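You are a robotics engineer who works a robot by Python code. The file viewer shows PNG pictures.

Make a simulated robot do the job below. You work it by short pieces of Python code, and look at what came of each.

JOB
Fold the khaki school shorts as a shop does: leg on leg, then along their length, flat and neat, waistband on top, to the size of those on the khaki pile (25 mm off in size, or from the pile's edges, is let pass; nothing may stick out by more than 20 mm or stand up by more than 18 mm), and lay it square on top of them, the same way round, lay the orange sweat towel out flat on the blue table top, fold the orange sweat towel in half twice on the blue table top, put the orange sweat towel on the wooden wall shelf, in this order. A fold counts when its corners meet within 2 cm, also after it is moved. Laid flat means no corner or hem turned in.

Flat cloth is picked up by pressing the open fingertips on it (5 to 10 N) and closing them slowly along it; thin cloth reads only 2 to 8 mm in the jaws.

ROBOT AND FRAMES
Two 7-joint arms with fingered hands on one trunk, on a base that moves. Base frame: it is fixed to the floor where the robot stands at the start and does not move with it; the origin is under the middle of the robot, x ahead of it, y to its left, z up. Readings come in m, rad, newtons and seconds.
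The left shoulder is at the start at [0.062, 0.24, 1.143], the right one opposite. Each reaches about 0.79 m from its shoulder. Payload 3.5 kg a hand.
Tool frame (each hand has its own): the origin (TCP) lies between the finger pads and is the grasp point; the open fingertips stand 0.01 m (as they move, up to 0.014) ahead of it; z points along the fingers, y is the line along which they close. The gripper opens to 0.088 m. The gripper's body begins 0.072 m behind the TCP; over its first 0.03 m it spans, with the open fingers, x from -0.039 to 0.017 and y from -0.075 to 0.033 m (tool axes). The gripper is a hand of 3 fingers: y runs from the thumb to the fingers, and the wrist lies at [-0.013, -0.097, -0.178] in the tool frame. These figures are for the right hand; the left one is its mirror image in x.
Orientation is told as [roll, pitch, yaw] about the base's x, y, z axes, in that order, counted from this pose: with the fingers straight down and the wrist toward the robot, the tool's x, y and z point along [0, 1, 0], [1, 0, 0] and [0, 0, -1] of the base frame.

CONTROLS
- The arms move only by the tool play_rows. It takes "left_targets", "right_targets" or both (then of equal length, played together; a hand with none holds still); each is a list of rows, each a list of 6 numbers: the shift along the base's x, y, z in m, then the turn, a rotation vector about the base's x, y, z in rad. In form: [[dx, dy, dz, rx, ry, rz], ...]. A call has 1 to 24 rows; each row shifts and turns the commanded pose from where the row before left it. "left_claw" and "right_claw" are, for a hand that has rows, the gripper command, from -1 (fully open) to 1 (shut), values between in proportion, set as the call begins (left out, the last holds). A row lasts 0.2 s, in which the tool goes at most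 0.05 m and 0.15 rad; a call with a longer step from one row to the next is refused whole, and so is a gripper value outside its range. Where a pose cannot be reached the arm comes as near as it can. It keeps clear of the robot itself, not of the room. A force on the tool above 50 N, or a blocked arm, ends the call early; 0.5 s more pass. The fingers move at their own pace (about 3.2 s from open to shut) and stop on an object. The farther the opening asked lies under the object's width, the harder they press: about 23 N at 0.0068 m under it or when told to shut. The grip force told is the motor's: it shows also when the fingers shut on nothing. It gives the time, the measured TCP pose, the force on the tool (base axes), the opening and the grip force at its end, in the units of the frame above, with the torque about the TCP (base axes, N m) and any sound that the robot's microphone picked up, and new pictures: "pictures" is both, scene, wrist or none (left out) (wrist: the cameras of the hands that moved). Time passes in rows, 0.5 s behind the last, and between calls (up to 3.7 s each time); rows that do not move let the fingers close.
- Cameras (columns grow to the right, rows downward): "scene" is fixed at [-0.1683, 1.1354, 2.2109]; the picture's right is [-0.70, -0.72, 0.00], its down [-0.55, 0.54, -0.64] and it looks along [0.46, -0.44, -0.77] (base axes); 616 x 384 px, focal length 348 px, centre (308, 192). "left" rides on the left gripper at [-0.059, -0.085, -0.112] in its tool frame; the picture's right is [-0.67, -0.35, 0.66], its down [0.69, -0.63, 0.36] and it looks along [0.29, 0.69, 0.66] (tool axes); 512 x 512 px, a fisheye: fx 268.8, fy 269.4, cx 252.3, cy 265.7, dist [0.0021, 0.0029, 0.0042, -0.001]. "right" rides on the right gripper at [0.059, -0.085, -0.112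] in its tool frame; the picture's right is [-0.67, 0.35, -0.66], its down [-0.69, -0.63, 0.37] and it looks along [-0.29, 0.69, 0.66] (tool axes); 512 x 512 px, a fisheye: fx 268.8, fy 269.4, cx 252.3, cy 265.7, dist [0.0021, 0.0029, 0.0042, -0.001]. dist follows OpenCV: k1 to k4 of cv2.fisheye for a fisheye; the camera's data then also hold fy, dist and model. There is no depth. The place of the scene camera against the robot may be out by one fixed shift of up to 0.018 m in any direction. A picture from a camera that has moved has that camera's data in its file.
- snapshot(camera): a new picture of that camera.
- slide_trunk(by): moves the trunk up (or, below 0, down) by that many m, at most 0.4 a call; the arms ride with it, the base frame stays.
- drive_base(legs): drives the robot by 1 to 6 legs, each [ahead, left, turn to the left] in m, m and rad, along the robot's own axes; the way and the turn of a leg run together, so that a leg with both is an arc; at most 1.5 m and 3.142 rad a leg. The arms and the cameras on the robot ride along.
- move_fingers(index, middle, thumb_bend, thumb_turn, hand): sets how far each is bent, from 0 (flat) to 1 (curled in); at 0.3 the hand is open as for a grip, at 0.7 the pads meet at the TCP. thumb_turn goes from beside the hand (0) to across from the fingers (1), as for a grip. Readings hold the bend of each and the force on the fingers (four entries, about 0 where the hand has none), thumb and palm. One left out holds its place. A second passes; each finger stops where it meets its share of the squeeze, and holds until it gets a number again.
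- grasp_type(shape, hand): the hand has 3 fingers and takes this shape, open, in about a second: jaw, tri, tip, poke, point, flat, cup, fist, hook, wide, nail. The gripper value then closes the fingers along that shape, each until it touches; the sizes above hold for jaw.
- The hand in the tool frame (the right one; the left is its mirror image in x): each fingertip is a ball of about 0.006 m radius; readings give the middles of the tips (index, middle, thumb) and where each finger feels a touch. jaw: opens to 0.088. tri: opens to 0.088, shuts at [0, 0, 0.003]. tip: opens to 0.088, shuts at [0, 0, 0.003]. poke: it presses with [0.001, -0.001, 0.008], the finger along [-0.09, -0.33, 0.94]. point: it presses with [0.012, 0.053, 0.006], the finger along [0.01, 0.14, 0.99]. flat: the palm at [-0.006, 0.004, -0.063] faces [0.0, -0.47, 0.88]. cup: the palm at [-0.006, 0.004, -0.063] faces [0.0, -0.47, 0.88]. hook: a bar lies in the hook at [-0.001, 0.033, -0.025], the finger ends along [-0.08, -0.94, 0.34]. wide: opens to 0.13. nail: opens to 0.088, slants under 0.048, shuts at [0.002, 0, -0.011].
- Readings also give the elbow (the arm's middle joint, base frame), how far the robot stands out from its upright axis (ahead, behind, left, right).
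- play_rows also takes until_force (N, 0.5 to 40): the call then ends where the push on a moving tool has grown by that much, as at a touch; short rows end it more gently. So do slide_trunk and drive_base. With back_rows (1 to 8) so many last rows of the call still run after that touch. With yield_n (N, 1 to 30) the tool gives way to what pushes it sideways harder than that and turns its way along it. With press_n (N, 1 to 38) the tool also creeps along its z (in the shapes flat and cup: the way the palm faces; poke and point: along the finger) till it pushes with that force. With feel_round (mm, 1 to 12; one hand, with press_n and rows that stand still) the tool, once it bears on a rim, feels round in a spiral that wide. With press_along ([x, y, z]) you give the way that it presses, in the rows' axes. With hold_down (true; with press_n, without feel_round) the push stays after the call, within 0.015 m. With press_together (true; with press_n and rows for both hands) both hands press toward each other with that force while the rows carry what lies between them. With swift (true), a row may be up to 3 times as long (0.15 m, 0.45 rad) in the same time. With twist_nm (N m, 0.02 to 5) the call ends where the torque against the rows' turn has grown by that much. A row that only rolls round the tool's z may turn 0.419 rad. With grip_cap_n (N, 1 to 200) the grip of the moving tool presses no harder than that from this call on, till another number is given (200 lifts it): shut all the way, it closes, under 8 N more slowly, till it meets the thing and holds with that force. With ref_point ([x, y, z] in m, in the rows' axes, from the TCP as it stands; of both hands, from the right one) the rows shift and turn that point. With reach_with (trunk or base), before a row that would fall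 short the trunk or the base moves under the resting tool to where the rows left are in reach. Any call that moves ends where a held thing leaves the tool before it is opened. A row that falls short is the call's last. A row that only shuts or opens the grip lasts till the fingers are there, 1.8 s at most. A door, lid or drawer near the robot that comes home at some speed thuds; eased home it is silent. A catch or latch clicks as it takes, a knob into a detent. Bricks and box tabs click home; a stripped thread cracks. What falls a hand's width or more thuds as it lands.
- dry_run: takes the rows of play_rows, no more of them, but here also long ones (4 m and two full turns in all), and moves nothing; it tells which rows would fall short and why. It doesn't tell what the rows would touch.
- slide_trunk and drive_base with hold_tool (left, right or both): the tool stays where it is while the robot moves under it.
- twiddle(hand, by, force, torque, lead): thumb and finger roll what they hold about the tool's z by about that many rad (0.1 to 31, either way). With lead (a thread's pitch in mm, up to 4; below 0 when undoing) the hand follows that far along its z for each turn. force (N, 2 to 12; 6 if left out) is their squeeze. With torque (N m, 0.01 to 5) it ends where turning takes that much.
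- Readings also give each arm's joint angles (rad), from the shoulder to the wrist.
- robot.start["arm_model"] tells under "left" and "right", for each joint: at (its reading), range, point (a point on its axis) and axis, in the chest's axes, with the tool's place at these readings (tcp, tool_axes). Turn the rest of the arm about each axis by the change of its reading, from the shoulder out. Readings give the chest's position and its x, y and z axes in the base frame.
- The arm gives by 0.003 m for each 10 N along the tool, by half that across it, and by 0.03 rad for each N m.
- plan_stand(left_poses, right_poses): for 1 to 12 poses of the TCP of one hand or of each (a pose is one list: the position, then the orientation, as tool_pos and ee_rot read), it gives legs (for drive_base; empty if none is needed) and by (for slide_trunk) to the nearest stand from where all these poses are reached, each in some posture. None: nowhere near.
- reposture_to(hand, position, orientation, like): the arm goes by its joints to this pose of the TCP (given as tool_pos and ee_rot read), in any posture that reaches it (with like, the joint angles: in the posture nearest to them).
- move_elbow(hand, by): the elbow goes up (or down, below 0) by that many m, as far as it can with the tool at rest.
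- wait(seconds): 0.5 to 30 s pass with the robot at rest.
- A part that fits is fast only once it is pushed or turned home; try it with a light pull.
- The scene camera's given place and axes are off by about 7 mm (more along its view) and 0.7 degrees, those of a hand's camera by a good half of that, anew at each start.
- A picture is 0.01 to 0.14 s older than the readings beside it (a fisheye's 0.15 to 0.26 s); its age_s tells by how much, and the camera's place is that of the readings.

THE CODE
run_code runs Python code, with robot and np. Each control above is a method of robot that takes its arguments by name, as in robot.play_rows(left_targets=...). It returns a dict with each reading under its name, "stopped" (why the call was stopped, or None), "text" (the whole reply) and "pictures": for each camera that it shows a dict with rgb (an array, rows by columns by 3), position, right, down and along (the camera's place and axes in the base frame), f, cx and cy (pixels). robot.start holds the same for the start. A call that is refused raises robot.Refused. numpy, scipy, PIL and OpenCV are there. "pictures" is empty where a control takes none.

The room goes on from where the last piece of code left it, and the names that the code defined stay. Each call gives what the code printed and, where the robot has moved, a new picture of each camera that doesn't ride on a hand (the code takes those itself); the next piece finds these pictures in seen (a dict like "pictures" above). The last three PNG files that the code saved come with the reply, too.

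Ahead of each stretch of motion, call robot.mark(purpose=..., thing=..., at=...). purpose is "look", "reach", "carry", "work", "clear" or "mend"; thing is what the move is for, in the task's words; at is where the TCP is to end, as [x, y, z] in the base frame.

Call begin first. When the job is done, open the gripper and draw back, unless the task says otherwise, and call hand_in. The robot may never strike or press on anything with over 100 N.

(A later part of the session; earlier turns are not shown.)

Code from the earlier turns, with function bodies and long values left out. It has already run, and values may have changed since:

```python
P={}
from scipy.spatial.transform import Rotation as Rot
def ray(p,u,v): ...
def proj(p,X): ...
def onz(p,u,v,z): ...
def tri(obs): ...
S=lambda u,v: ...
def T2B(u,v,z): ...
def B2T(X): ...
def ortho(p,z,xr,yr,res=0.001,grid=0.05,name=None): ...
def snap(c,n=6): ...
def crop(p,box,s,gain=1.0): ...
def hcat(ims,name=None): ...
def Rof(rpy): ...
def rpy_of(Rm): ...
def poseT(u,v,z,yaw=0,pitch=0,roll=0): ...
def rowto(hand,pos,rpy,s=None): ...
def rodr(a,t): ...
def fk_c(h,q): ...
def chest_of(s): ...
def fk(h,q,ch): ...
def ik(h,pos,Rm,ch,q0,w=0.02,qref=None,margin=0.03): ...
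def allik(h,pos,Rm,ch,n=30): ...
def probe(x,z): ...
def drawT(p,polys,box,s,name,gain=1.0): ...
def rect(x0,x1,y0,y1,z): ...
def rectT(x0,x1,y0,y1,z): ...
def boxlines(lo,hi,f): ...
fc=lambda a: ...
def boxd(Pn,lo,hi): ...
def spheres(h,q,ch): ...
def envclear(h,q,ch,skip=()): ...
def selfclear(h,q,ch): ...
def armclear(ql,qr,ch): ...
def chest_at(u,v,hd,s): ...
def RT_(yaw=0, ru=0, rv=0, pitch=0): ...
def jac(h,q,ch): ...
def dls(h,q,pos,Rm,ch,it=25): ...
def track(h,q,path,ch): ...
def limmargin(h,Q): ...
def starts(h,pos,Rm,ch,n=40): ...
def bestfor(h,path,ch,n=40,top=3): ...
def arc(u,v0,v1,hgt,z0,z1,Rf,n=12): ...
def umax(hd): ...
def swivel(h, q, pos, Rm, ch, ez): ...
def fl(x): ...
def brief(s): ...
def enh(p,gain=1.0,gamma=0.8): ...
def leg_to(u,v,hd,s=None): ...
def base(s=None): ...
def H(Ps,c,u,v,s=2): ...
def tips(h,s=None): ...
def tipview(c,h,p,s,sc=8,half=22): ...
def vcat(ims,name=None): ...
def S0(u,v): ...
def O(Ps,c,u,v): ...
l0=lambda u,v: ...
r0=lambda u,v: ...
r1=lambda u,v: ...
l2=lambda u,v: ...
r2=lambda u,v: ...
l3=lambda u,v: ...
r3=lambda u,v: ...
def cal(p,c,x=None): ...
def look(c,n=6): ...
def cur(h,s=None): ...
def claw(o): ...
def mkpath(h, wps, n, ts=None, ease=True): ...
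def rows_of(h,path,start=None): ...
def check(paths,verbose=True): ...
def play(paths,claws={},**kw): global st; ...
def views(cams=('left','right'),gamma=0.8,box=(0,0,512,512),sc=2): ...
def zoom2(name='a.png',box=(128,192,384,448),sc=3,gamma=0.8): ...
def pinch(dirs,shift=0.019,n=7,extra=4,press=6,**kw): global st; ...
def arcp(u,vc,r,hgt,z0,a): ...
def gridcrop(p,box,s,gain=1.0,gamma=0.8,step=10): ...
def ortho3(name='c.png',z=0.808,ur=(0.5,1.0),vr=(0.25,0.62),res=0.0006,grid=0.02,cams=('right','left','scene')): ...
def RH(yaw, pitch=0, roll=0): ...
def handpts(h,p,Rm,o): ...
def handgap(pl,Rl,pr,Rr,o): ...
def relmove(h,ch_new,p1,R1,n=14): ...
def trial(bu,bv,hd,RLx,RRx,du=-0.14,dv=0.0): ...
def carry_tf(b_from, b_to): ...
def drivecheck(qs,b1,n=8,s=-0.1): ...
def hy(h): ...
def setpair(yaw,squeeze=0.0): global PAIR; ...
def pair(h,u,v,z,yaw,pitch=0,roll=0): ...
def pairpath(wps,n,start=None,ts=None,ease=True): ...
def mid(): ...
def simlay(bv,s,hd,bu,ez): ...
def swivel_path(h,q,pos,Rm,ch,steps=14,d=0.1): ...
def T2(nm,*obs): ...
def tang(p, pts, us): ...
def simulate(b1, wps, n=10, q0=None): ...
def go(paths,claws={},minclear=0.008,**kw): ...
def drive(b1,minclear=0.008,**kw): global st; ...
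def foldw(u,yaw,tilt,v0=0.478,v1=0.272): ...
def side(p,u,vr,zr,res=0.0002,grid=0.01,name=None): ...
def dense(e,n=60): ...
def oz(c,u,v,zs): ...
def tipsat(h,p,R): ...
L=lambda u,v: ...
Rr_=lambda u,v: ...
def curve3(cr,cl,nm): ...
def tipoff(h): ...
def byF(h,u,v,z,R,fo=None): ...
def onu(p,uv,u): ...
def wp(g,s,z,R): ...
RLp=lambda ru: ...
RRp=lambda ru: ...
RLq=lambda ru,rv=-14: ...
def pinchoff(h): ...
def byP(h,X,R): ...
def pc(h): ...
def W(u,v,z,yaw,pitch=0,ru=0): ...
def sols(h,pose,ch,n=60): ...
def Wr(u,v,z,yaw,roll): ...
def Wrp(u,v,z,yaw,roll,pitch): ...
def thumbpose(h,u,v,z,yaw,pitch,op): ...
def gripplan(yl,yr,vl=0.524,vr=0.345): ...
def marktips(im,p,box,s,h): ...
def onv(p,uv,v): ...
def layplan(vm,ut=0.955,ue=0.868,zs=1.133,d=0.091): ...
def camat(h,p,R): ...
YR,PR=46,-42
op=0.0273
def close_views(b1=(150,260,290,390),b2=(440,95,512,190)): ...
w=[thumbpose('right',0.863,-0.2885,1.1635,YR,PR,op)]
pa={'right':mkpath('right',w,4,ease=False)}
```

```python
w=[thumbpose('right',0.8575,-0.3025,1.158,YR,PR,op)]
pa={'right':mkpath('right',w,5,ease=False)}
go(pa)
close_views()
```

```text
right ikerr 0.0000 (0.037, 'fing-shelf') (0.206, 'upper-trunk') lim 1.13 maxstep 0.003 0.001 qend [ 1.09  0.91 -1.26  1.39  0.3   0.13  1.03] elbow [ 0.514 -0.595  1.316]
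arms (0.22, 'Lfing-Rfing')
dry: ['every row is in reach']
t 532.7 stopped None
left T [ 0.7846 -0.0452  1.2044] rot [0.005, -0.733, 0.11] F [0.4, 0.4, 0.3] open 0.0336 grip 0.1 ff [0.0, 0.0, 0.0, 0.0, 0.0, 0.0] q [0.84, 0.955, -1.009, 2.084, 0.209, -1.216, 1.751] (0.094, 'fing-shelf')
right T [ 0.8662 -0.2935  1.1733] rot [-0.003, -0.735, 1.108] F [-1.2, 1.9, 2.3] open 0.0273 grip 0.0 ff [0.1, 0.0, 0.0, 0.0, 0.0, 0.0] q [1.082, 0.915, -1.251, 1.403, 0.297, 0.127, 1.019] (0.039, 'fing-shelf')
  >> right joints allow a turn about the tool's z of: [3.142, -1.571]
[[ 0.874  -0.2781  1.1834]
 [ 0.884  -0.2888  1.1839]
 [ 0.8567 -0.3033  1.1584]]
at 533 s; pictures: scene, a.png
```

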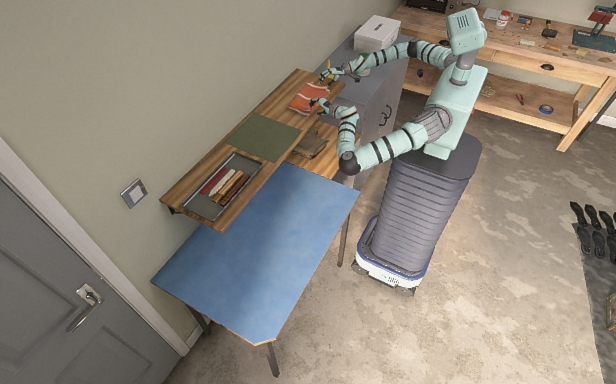

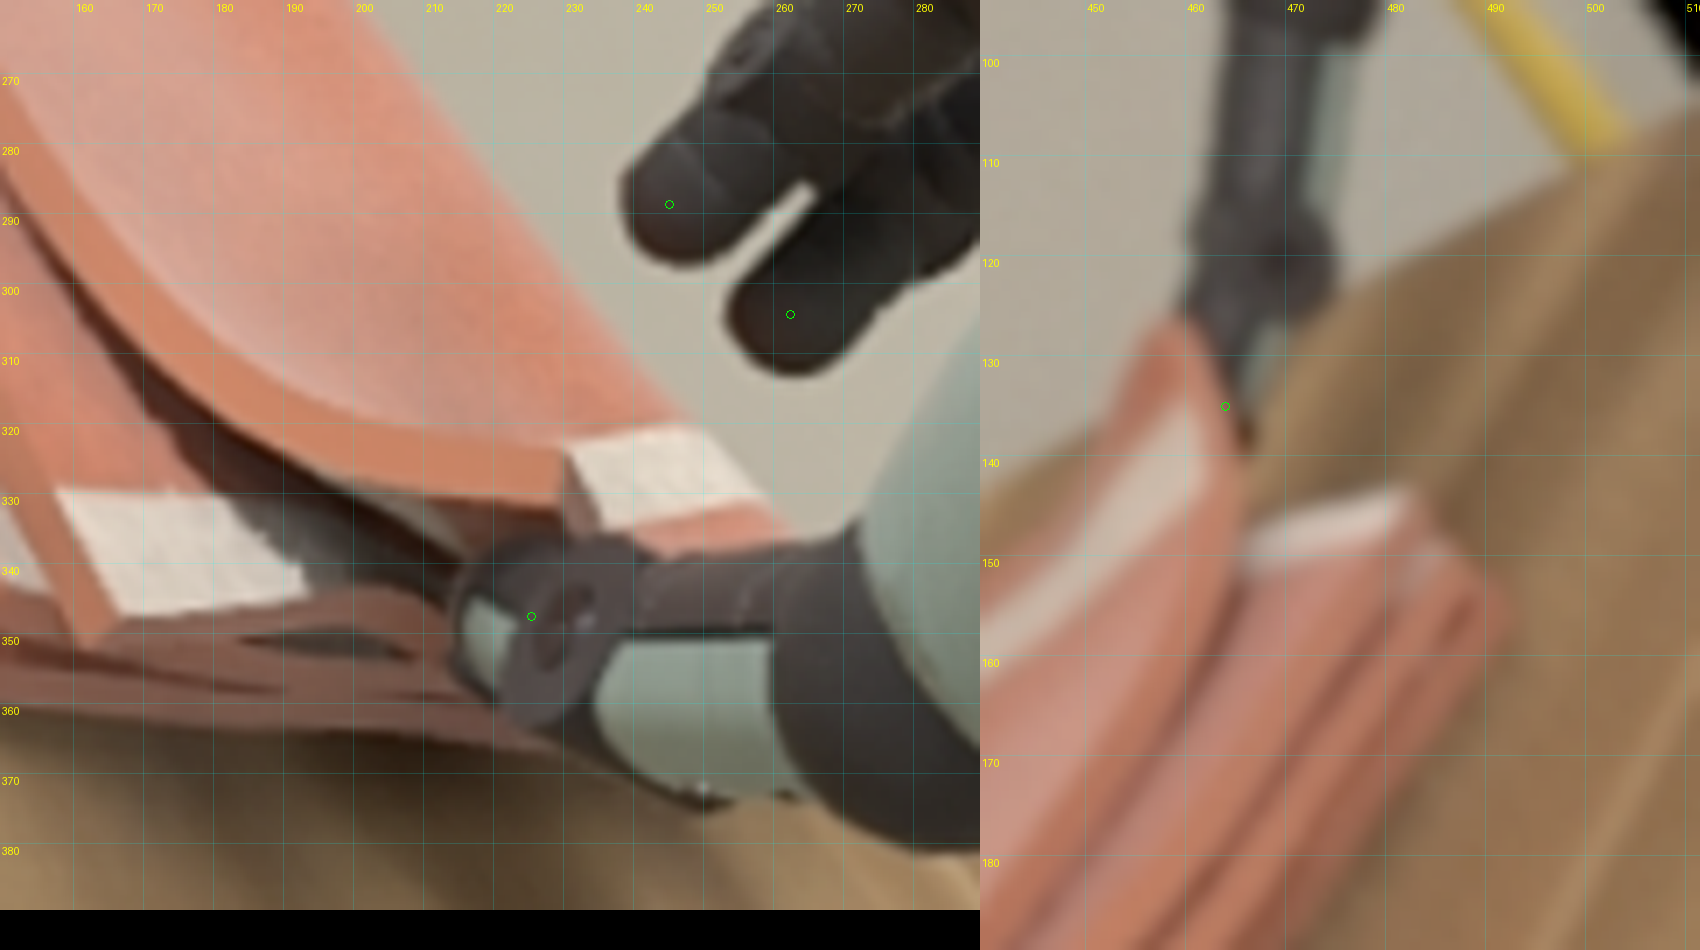

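```python
w=[thumbpose('right',0.859,-0.299,1.1615,YR,PR,op),thumbpose('right',0.863,-0.2885,1.1620,YR,PR,op)]
pa={'right':mkpath('right',w,5,ease=False)}
go(pa)
close_views()
```

```text
right ikerr 0.0001 (0.04, 'fing-shelf') (0.205, 'upper-trunk') lim 1.12 maxstep 0.004 0.002 qend [ 1.12  0.87 -1.27  1.36  0.31  0.11  1.04] elbow [ 0.521 -0.585  1.317]
arms (0.218, 'Lfing-Rfing')
dry: ['every row is in reach']
t 534.2 stopped None
left T [ 0.7846 -0.045   1.2044] rot [0.005, -0.733, 0.11] F [0.5, 0.5, 0.4] open 0.0336 grip 0.1 ff [0.0, 0.0, 0.0, 0.0, 0.0, 0.0] q [0.84, 0.955, -1.009, 2.084, 0.209, -1.216, 1.751] (0.094, 'fing-shelf')
right T [ 0.8725 -0.2793  1.1777] rot [-0.003, -0.735, 1.108] F [0.2, 0.7, 0.3] open 0.0273 grip 0.1 ff [0.1, 0.1, 0.1, 0.0, 0.1, 0.0] q [1.112, 0.88, -1.264, 1.377, 0.307, 0.108, 1.031] (0.043, 'fing-shelf')
  >> right joints allow a turn about the tool's z of: [2.967, -1.396]
[[ 0.8804 -0.2639  1.1878]
 [ 0.8903 -0.2746  1.1883]
 [ 0.8631 -0.2891  1.1628]]
at 534 s; pictures: scene, a.png
```

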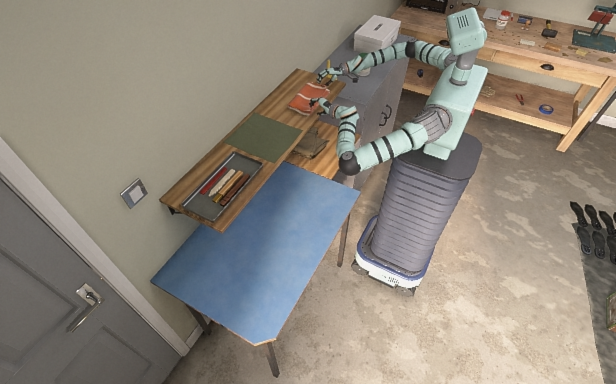

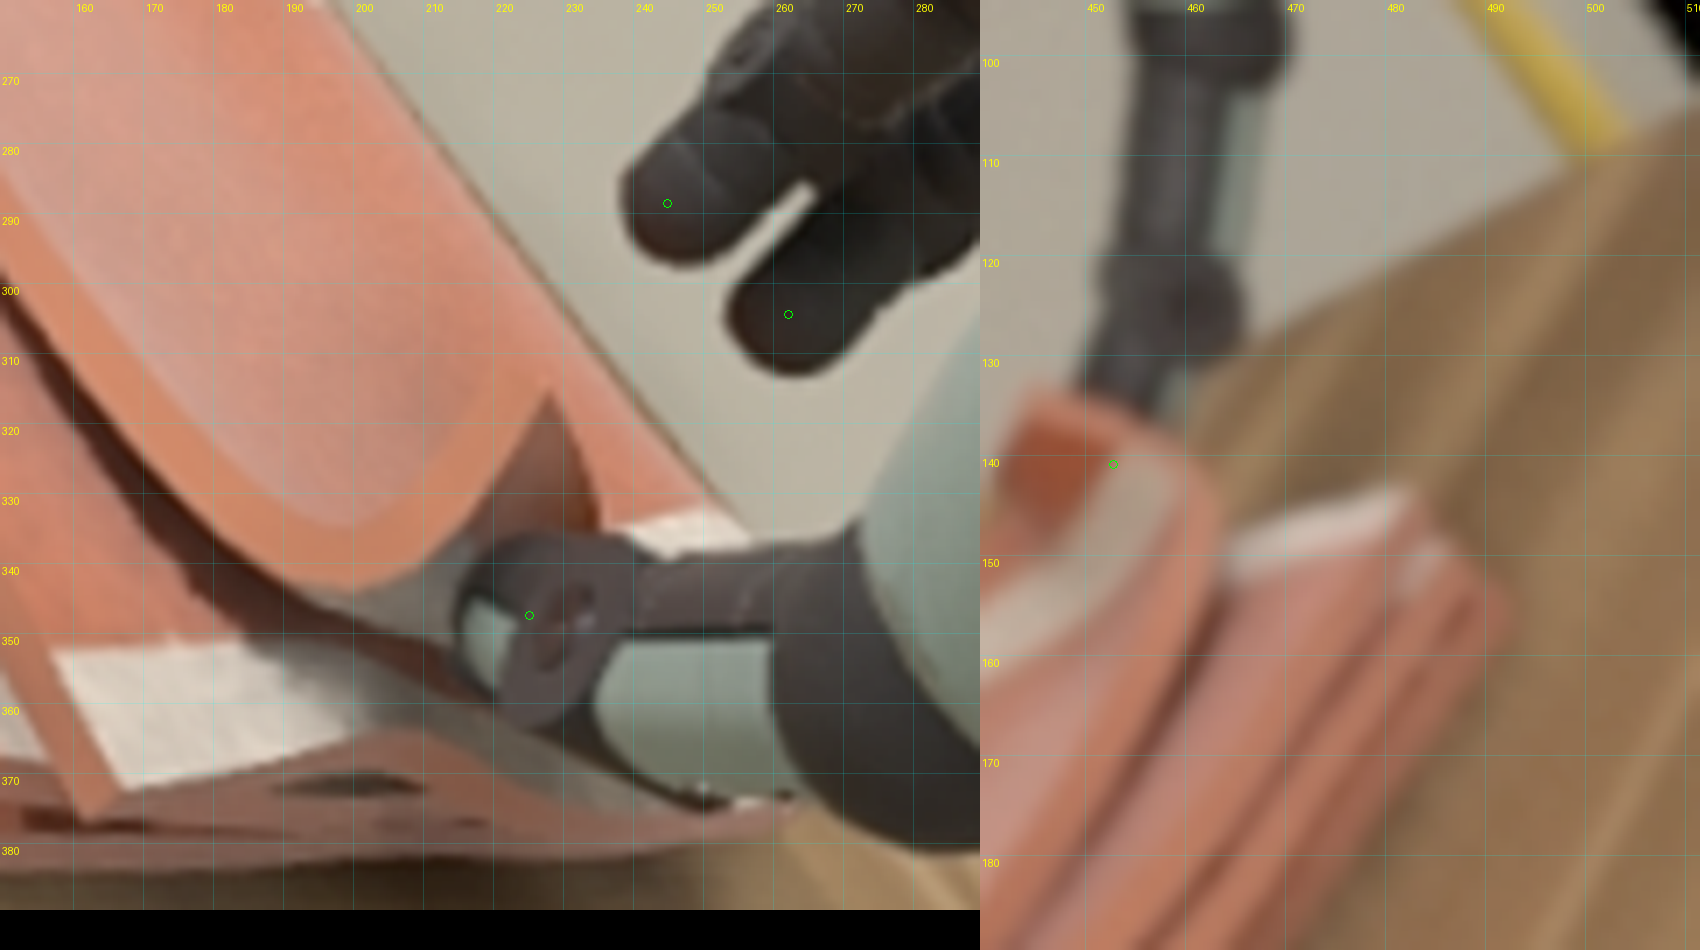

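```python
C4=T2('L4',Rr_(226.5,312),L(444.5,133.5))
C3=T2('L3',Rr_(164.5,374.5),L(482.5,144.3))
T2('L4 front edge at stripe',Rr_(210,334),L(455,138.5))
T2('L4 front edge at stripe 2',Rr_(198,339),L(461,143))
for nm,uv,us in (('L4 hem kink',(234.5,332),(0.862,0.866,0.870,0.874)),):
    print(nm,uv,[np.round(B2T(onu(P['right'],uv,u)),3).tolist() for u in us])
b2=(415,95,505,185)
hcat([gridcrop(P['right'],(180,280,270,370),10,gain=1.2,gamma=0.6),marktips(gridcrop(P['left'],b2,10,gain=1.1,gamma=0.7),P['left'],b2,10,'right')],'a.png')
```

```text
L4 [ 0.855 -0.279  1.177] [0. 0.]
L3 [ 0.832 -0.292  1.145] [0.0009 0.0009]
L4 front edge at stripe [ 0.852 -0.283  1.165] [0.0006 0.0006]
L4 front edge at stripe 2 [ 0.848 -0.283  1.159] [0.0001 0.0001]
L4 hem kink (234.5, 332) [[0.862, -0.287, 1.172], [0.866, -0.285, 1.171], [0.87, -0.284, 1.17], [0.874, -0.282, 1.169]]
at 534 s; pictures: a.png
```

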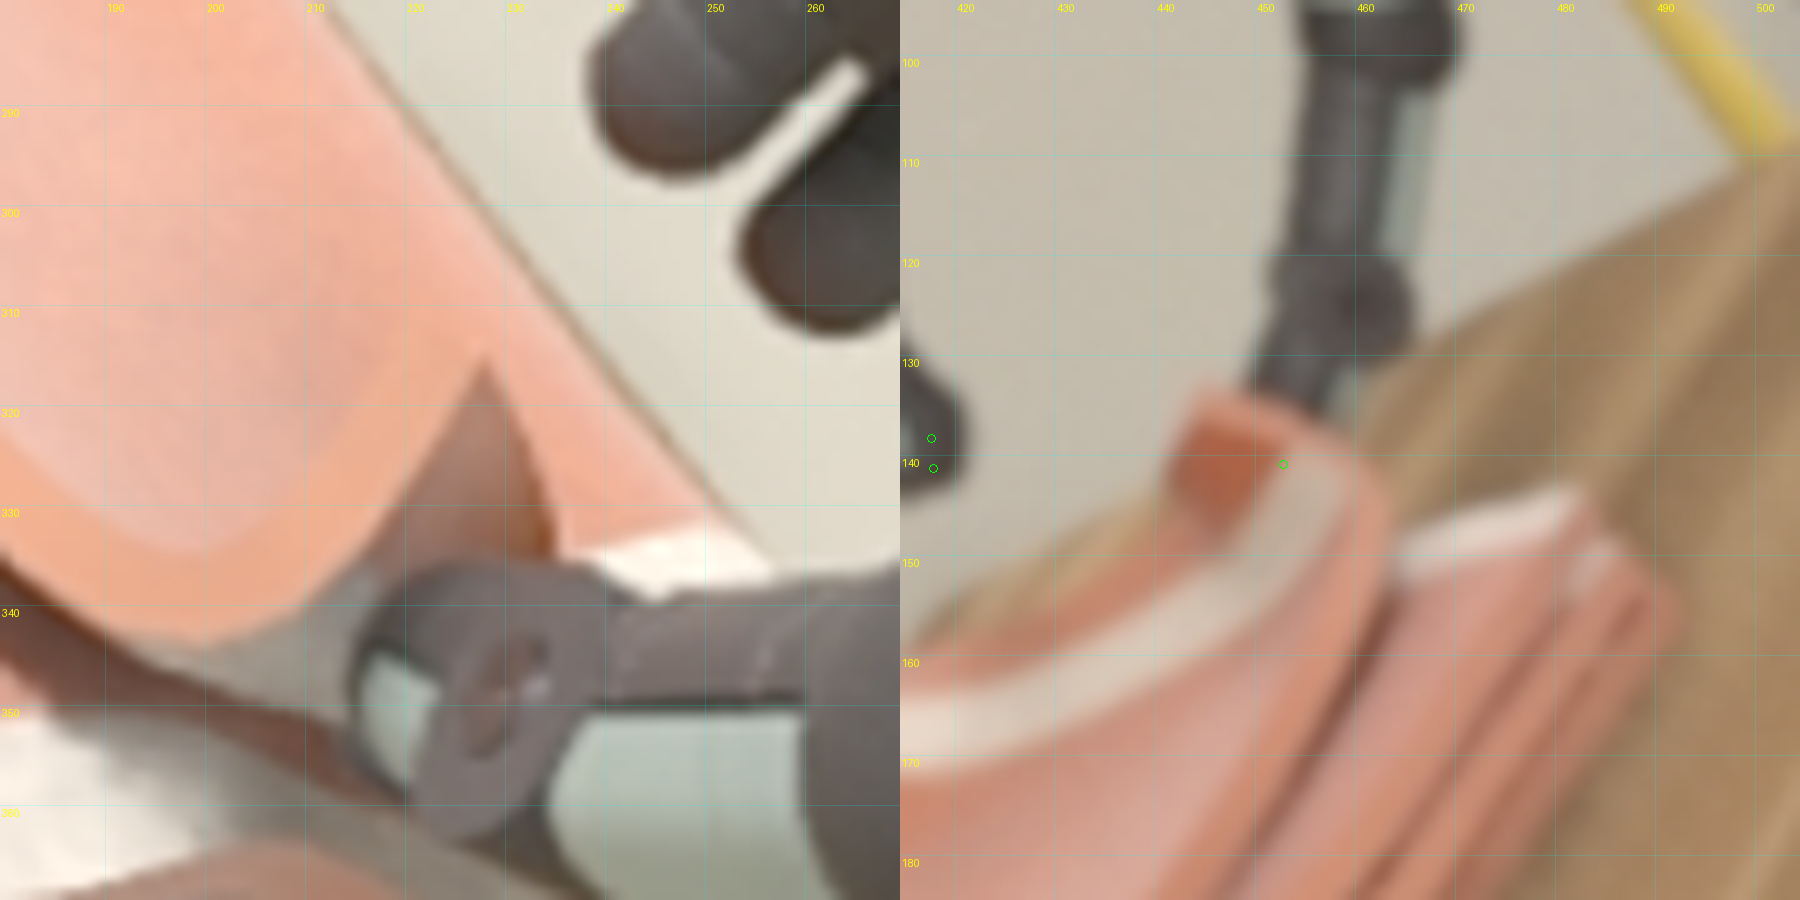

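```python
w=[thumbpose('right',0.8605,-0.290,1.1595,YR,-22,op)]
pa={'right':mkpath('right',w,6)}
if go(pa):
    print(np.round([B2T(t) for t in tips('right')],4))
    P['right']=look('right',4); im0=gridcrop(P['right'],(150,250,290,390),6)
    w=[thumbpose('right',0.8605,-0.290,1.1605,YR,-22,0.003)]
    pa={'right':mkpath('right',w,5,ease=False)+w*3}
    go(pa,{'right':0.0},grip_cap_n=10)
    im0.save('b.png')
close_views(b2=(415,95,505,185))
```

```text
right ikerr 0.0001 (0.043, 'fing-shelf') (0.18, 'upper-trunk') lim 0.55 maxstep 0.002 0.075 qend [ 1.66  0.79 -2.02  1.29  0.46  0.17  1.39] elbow [ 0.556 -0.525  1.438]
arms (0.21, 'Lfing-Rfing')
dry: ['every row is in reach']
t 536.2 stopped None
left T [ 0.7846 -0.0447  1.2043] rot [0.004, -0.733, 0.11] F [0.8, 0.7, 0.9] open 0.0336 grip 0.1 ff [0.0, 0.0, 0.1, 0.1, 0.1, 0.1] q [0.84, 0.955, -1.009, 2.084, 0.209, -1.216, 1.751] (0.093, 'fing-shelf')
right T [ 0.8726 -0.2779  1.1692] rot [0.002, -0.382, 1.112] F [0.2, 1.6, 0.2] open 0.0273 grip 0.0 ff [0.0, 0.0, 0.0, 0.0, 0.0, 0.1] q [1.663, 0.799, -2.016, 1.299, 0.442, 0.175, 1.405] (0.054, 'fing-shelf')
  >> right joints allow a turn about the tool's z of: [2.618, -0.873]
[[ 0.8821 -0.2607  1.173 ]
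 [ 0.8923 -0.2711  1.1737]
 [ 0.8602 -0.2908  1.1599]]
right ikerr 0.0001 (0.05, 'fing-shelf') (0.181, 'upper-trunk') lim 0.55 maxstep 0.002 0.001 qend [ 1.64  0.83 -1.99  1.33  0.44  0.15  1.39] elbow [ 0.552 -0.537  1.436]
arms (0.211, 'Lfing-Rfing')
dry: ['every row is in reach']
t 538.3 stopped None
left T [ 0.7846 -0.0448  1.2044] rot [0.004, -0.735, 0.11] F [0.8, 0.5, 0.9] open 0.0336 grip 0.1 ff [0.1, 0.1, 0.0, 0.1, 0.0, 0.0] q [0.84, 0.955, -1.009, 2.084, 0.209, -1.216, 1.751] (0.093, 'fing-shelf')
right T [ 0.865  -0.2855  1.1663] rot [0.002, -0.38, 1.101] F [0.7, 0.6, 0.1] open 0.0 grip 10.1 ff [0.0, 0.1, 0.1, 0.0, 0.1, 0.0] q [1.646, 0.84, -1.991, 1.349, 0.443, 0.138, 1.393] (0.052, 'fing-shelf')
  >> left_mean force: [0.84, 0.64, 0.87]
  >> right_mean force: [0.56, 0.77, 0.23]
  >> right joints allow a turn about the tool's z of: [2.618, -1.047]
[[ 0.8587 -0.2791  1.1641]
 [ 0.8735 -0.29    1.1619]
 [ 0.8609 -0.2893  1.1604]]
at 538 s; pictures: scene, b.png, a.png
```

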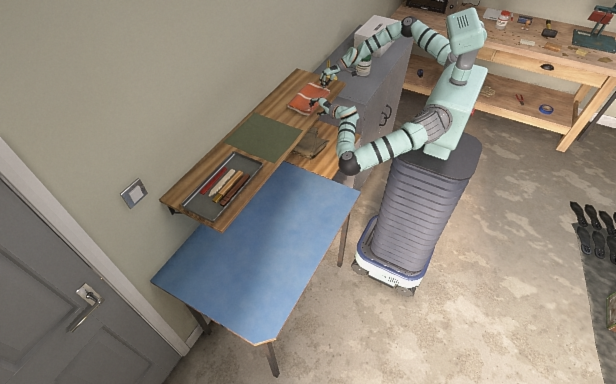

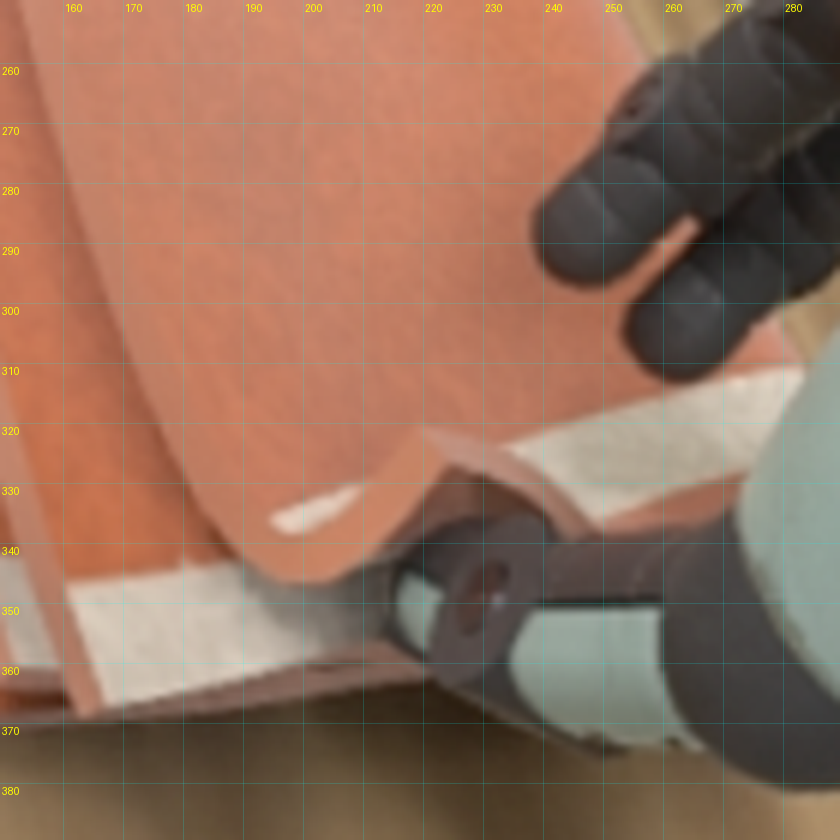

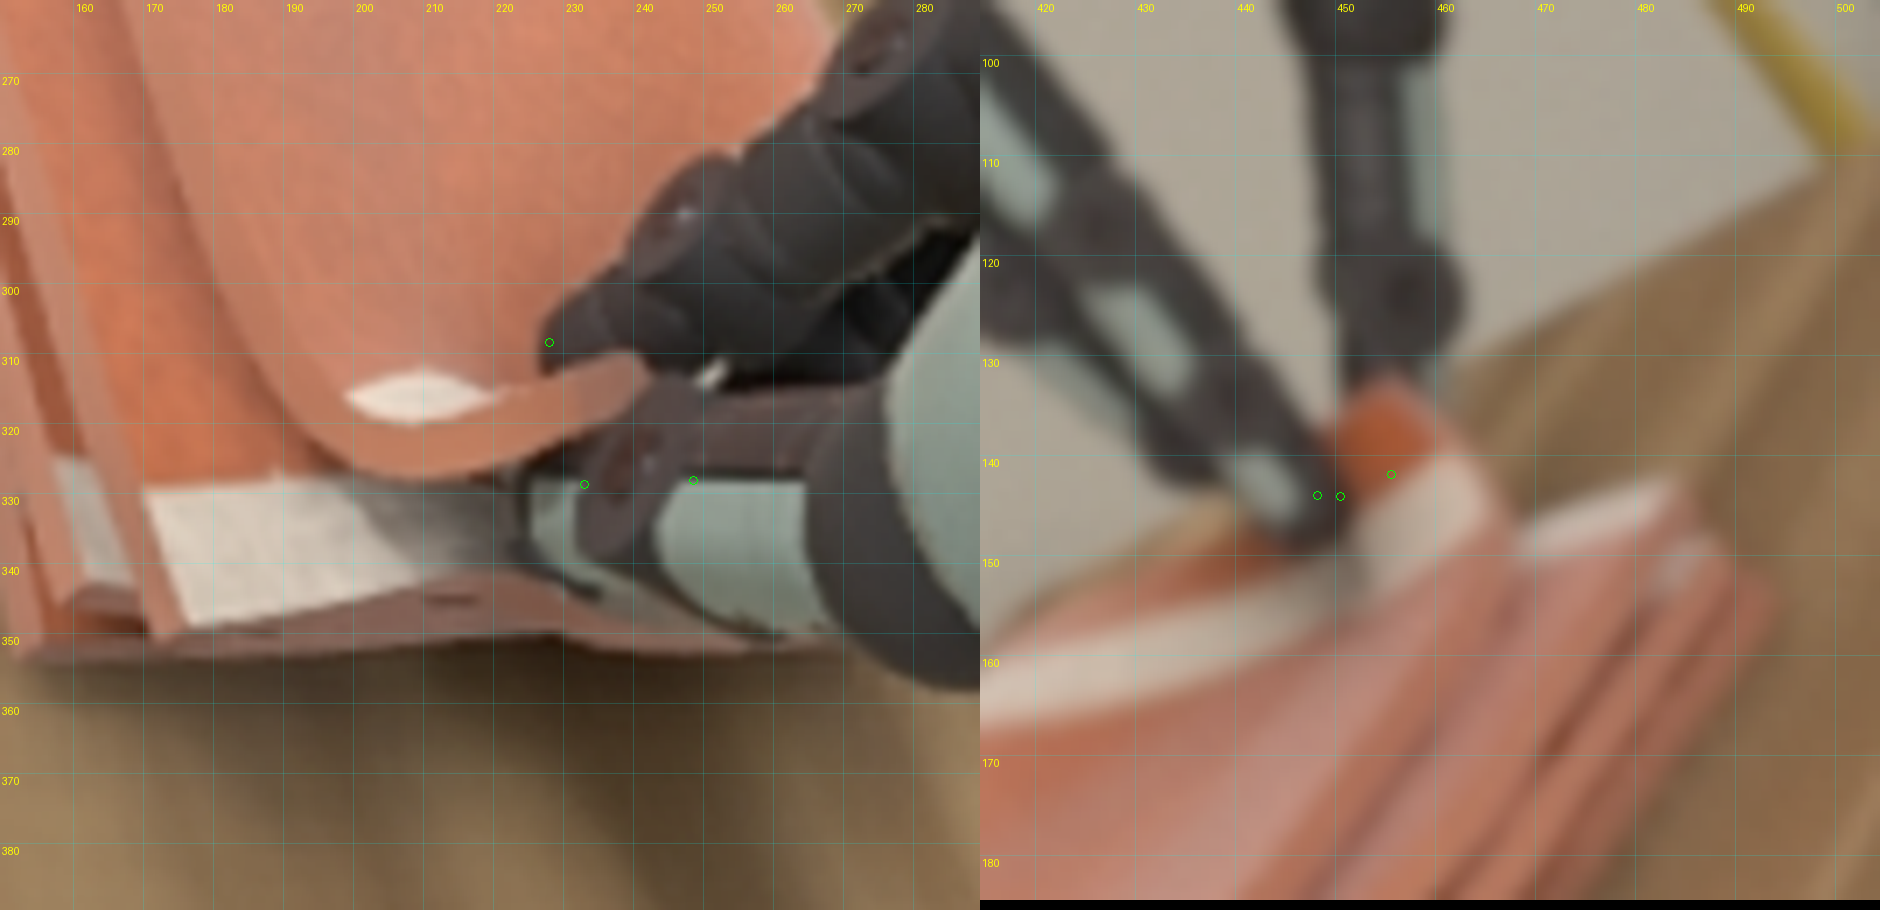

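```python
def by_thumb_now(h,u,v,z,yaw,pitch):
    R=RT_(yaw,0,0,pitch); return (T2B(u,v,z)-R@tipoff(h)[1],R)
w=[by_thumb_now('right',0.857,-0.286,1.172,YR,-28),by_thumb_now('right',0.847,-0.285,1.172,YR,-36)]
pa={'right':mkpath('right',w,8)}
robot.mark(purpose='mend',thing='orange sweat towel',at=fl(w[-1][0]))
go(pa)
close_views(b1=(130,260,280,410),b2=(420,95,510,185))
crop(enh(P['right']),(0,0,512,512),2).save('b.png'); crop(enh(P['left']),(256,60,512,380),3).save('c.png')
```

```text
right ikerr 0.0003 (0.049, 'fing-shelf') (0.187, 'upper-trunk') lim 0.60 maxstep 0.004 0.043 qend [ 1.23  0.96 -1.42  1.49  0.33  0.01  1.17] elbow [ 0.52  -0.596  1.352]
arms (0.211, 'Lfing-Rfing')
dry: ['every row is in reach']
t 540.4 stopped None
left T [ 0.7846 -0.0452  1.2044] rot [0.005, -0.733, 0.11] F [1.0, 0.6, 0.8] open 0.0336 grip 0.1 ff [0.1, 0.0, 0.0, 0.1, 0.0, 0.0] q [0.84, 0.955, -1.009, 2.084, 0.209, -1.216, 1.751] (0.094, 'fing-shelf')
right T [ 0.8498 -0.283   1.1792] rot [-0.005, -0.628, 1.11] F [0.0, 3.7, 0.8] open 0.0 grip 10.4 ff [0.0, 0.0, 0.0, 0.1, 0.1, 0.0] q [1.227, 0.965, -1.419, 1.508, 0.337, 0.009, 1.166] (0.05, 'fing-shelf')
  >> right joints allow a turn about the tool's z of: [2.793, -4.887]
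[[ 0.8449 -0.2768  1.176 ]
 [ 0.859  -0.2867  1.1756]
 [ 0.8468 -0.2868  1.1727]]
at 540 s; pictures: scene, a.png, b.png, c.png
```

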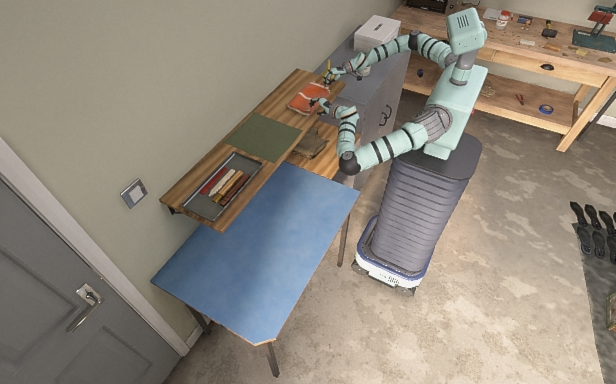

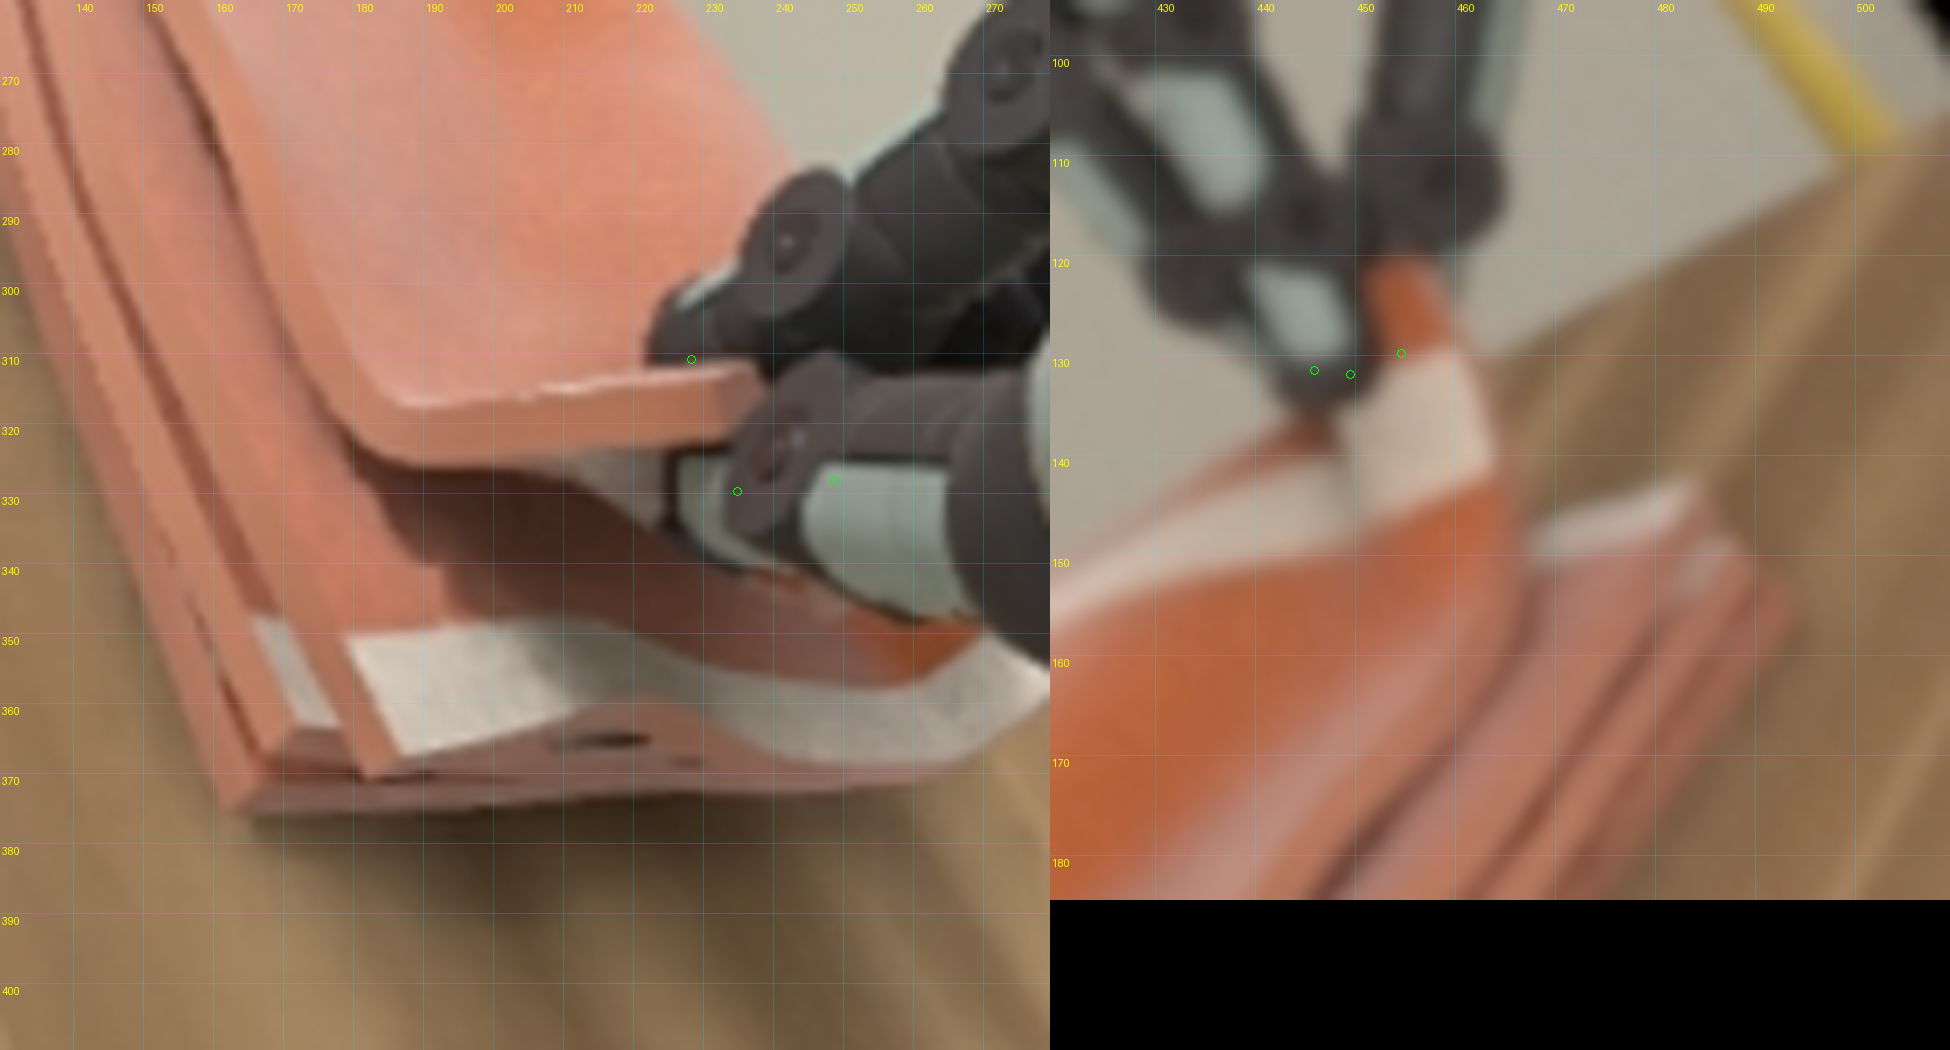

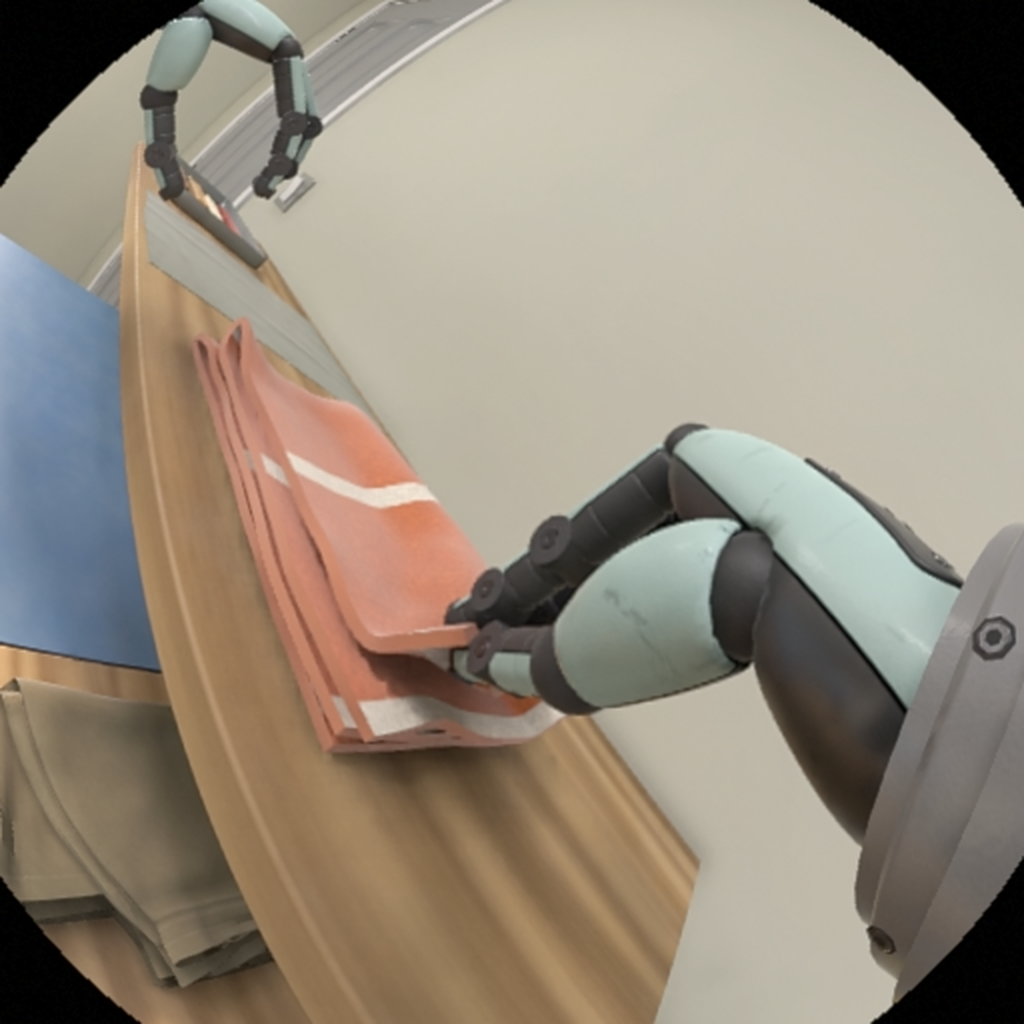

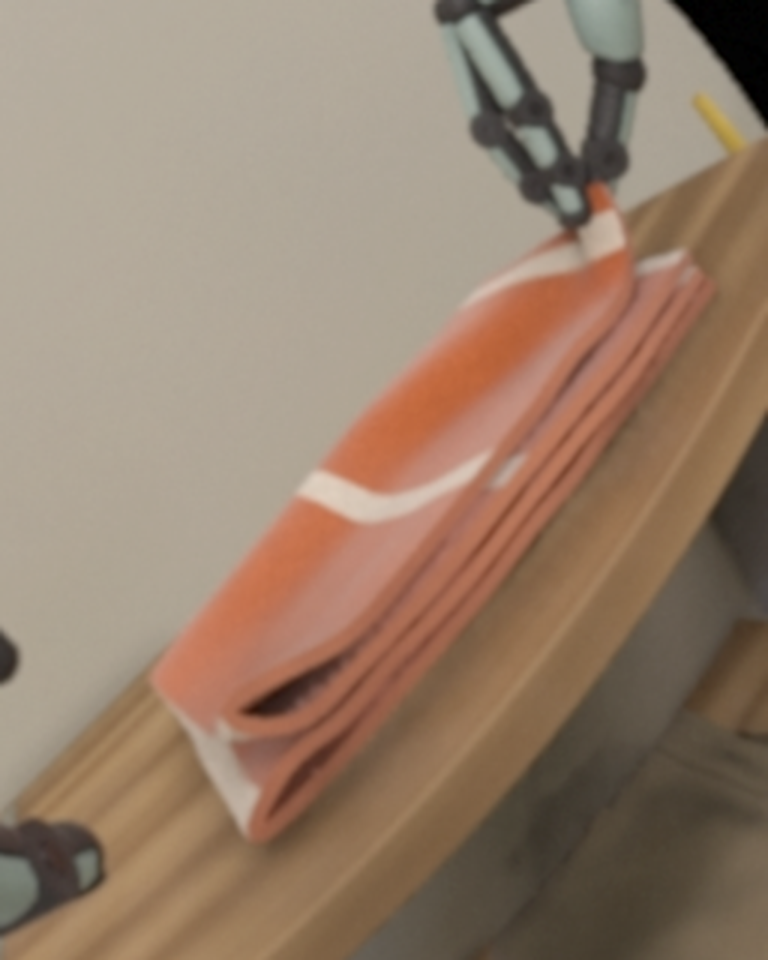

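```python
C4=T2('L4',Rr_(234.5,316.5),L(455,120.5))
C3=T2('L3',Rr_(184.5,369),L(484.3,143.8))
C2=T2('L2',Rr_(169,366),L(488.5,150))
C1=T2('L1',Rr_(163.5,373.5),L(493,155))
T2('mid stripe fold a',H(P,'right',420,484),L(256+298/3,60+492/3)); T2('mid stripe fold b',H(P,'right',436,500),L(256+322/3,60+471/3))
T2('mid stripe L4 edge',H(P,'right',290,458),L(256+480/3,60+466/3))
T2('mid stripe L3 edge',H(P,'right',272,474),L(256+506/3,60+478/3))
T2('top crease',H(P,'right',243,322),L(256+228/3,60+718/3)); T2('bottom crease',H(P,'right',198,338),L(256+256/3,60+836/3))
P['scene']=look('scene',8); gridcrop(P['scene'],(275,60,345,130),12).save('c.png')
```

```text
L4 [ 0.836 -0.285  1.18 ] [0.0002 0.0002]
L3 [ 0.83  -0.293  1.145] [0.0005 0.0005]
L2 [ 0.826 -0.288  1.139] [0.0004 0.0004]
L1 [ 0.826 -0.289  1.133] [0.0002 0.0002]
mid stripe fold a [ 0.934 -0.162  1.169] [0.0011 0.0011]
mid stripe fold b [ 0.935 -0.175  1.169] [0.0006 0.0006]
mid stripe L4 edge [ 0.843 -0.181  1.154] [0.0001 0.0001]
mid stripe L3 edge [ 0.84  -0.184  1.146] [0.0003 0.0003]
top crease [ 0.839 -0.08   1.162] [0.0001 0.0001]
bottom crease [ 0.831 -0.064  1.136] [0.0006 0.0006]
at 540 s; pictures: c.png
```

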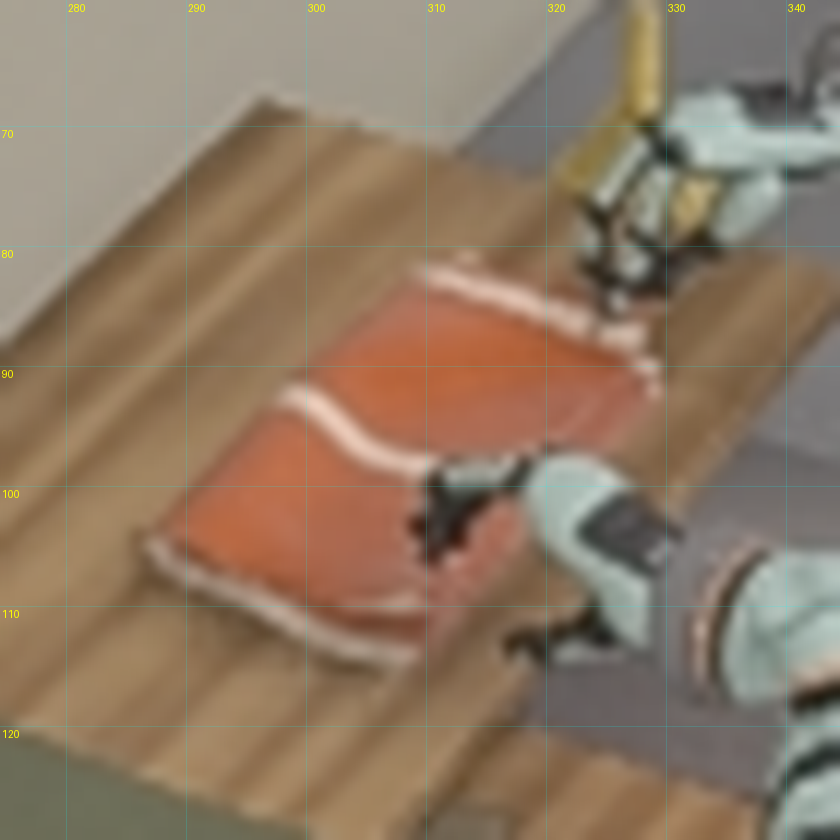

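```python
RL=RT_(-8,0,0,-3)@Rot.from_euler('y',np.radians(-6)).as_matrix()
wl=[byP('left',T2B(0.835,-0.075,1.205),RT_(-9,0,0,-22)),byP('left',T2B(0.871,-0.095,1.183),RL),byP('left',T2B(0.871,-0.094,1.170),RL),byP('left',T2B(0.871,-0.087,1.1525),RL)]
for x in wl: print(np.round([B2T(t) for t in tipsat('left',*x)],4).tolist())
wr=[cur('right'),by_thumb_now('right',0.846,-0.283,1.173,YR,-37),by_thumb_now('right',0.845,-0.281,1.173,YR,-38),by_thumb_now('right',0.844,-0.277,1.172,YR,-40)]
ts=[0.33,0.62,0.78,1.0]
pa={'left':mkpath('left',wl,18,ts=ts),'right':mkpath('right',wr,18,ts=ts)}
robot.mark(purpose='mend',thing='orange sweat towel',at=fl(wl[-1][0]))
go(pa)
print(np.round([B2T(t) for t in tips('left')],4)); print(np.round([B2T(t) for t in tips('right')],4))
views()
P['scene']=look('scene',8); gridcrop(P['scene'],(275,60,345,130),12).save('c.png')
```

```text
[[0.8565, -0.0838, 1.2127], [0.8574, -0.0702, 1.2138], [0.813, -0.073, 1.1967]]
[[0.8939, -0.1037, 1.1835], [0.8951, -0.0901, 1.1835], [0.8475, -0.0931, 1.1825]]
[[0.8939, -0.1027, 1.1705], [0.8951, -0.0891, 1.1705], [0.8475, -0.0921, 1.1695]]
[[0.8939, -0.0957, 1.153], [0.8951, -0.0821, 1.153], [0.8475, -0.0851, 1.152]]
left ikerr 0.0001 (0.053, 'fing-shelf') (0.176, 'upper-trunk') lim 0.46 maxstep 0.015 0.087 qend [ 1.24  0.64 -1.1   1.27  1.26 -1.17  1.17] elbow [0.557 0.15  1.328]
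right ikerr 0.0002 (0.045, 'fing-shelf') (0.211, 'upper-trunk') lim 1.00 maxstep 0.001 0.009 qend [ 1.1   0.93 -1.27  1.51  0.29 -0.01  1.12] elbow [ 0.512 -0.599  1.321]
arms (0.129, 'Lcam-Rfing')
dry: ['every row is in reach']
t 545.1 stopped None
left T [ 0.8717 -0.0873  1.1555] rot [-0.112, -0.054, 0.166] F [-1.2, -0.2, 1.9] open 0.0336 grip 0.1 ff [0.0, 0.0, 0.0, 0.0, 0.0, 0.1] q [1.236, 0.639, -1.079, 1.283, 1.257, -1.189, 1.178] (0.055, 'fing-shelf')
right T [ 0.8466 -0.2729  1.1791] rot [0.005, -0.7, 1.103] F [1.2, 1.8, 1.1] open 0.0 grip 9.8 ff [0.1, 0.0, 0.0, 0.0, 0.0, 0.0] q [1.1, 0.932, -1.258, 1.525, 0.293, -0.012, 1.115] (0.047, 'fing-shelf')
  >> left joints allow a turn about the tool's z of: [1.222, -1.396]
  >> right joints allow a turn about the tool's z of: [2.618, -4.887]
[[ 0.8944 -0.0955  1.1532]
 [ 0.8956 -0.0819  1.1532]
 [ 0.848  -0.085   1.1521]]
[[ 0.8419 -0.2665  1.176 ]
 [ 0.856  -0.2764  1.1757]
 [ 0.844  -0.2763  1.1722]]
at 545 s; pictures: scene, a.png, b.png, c.png
```

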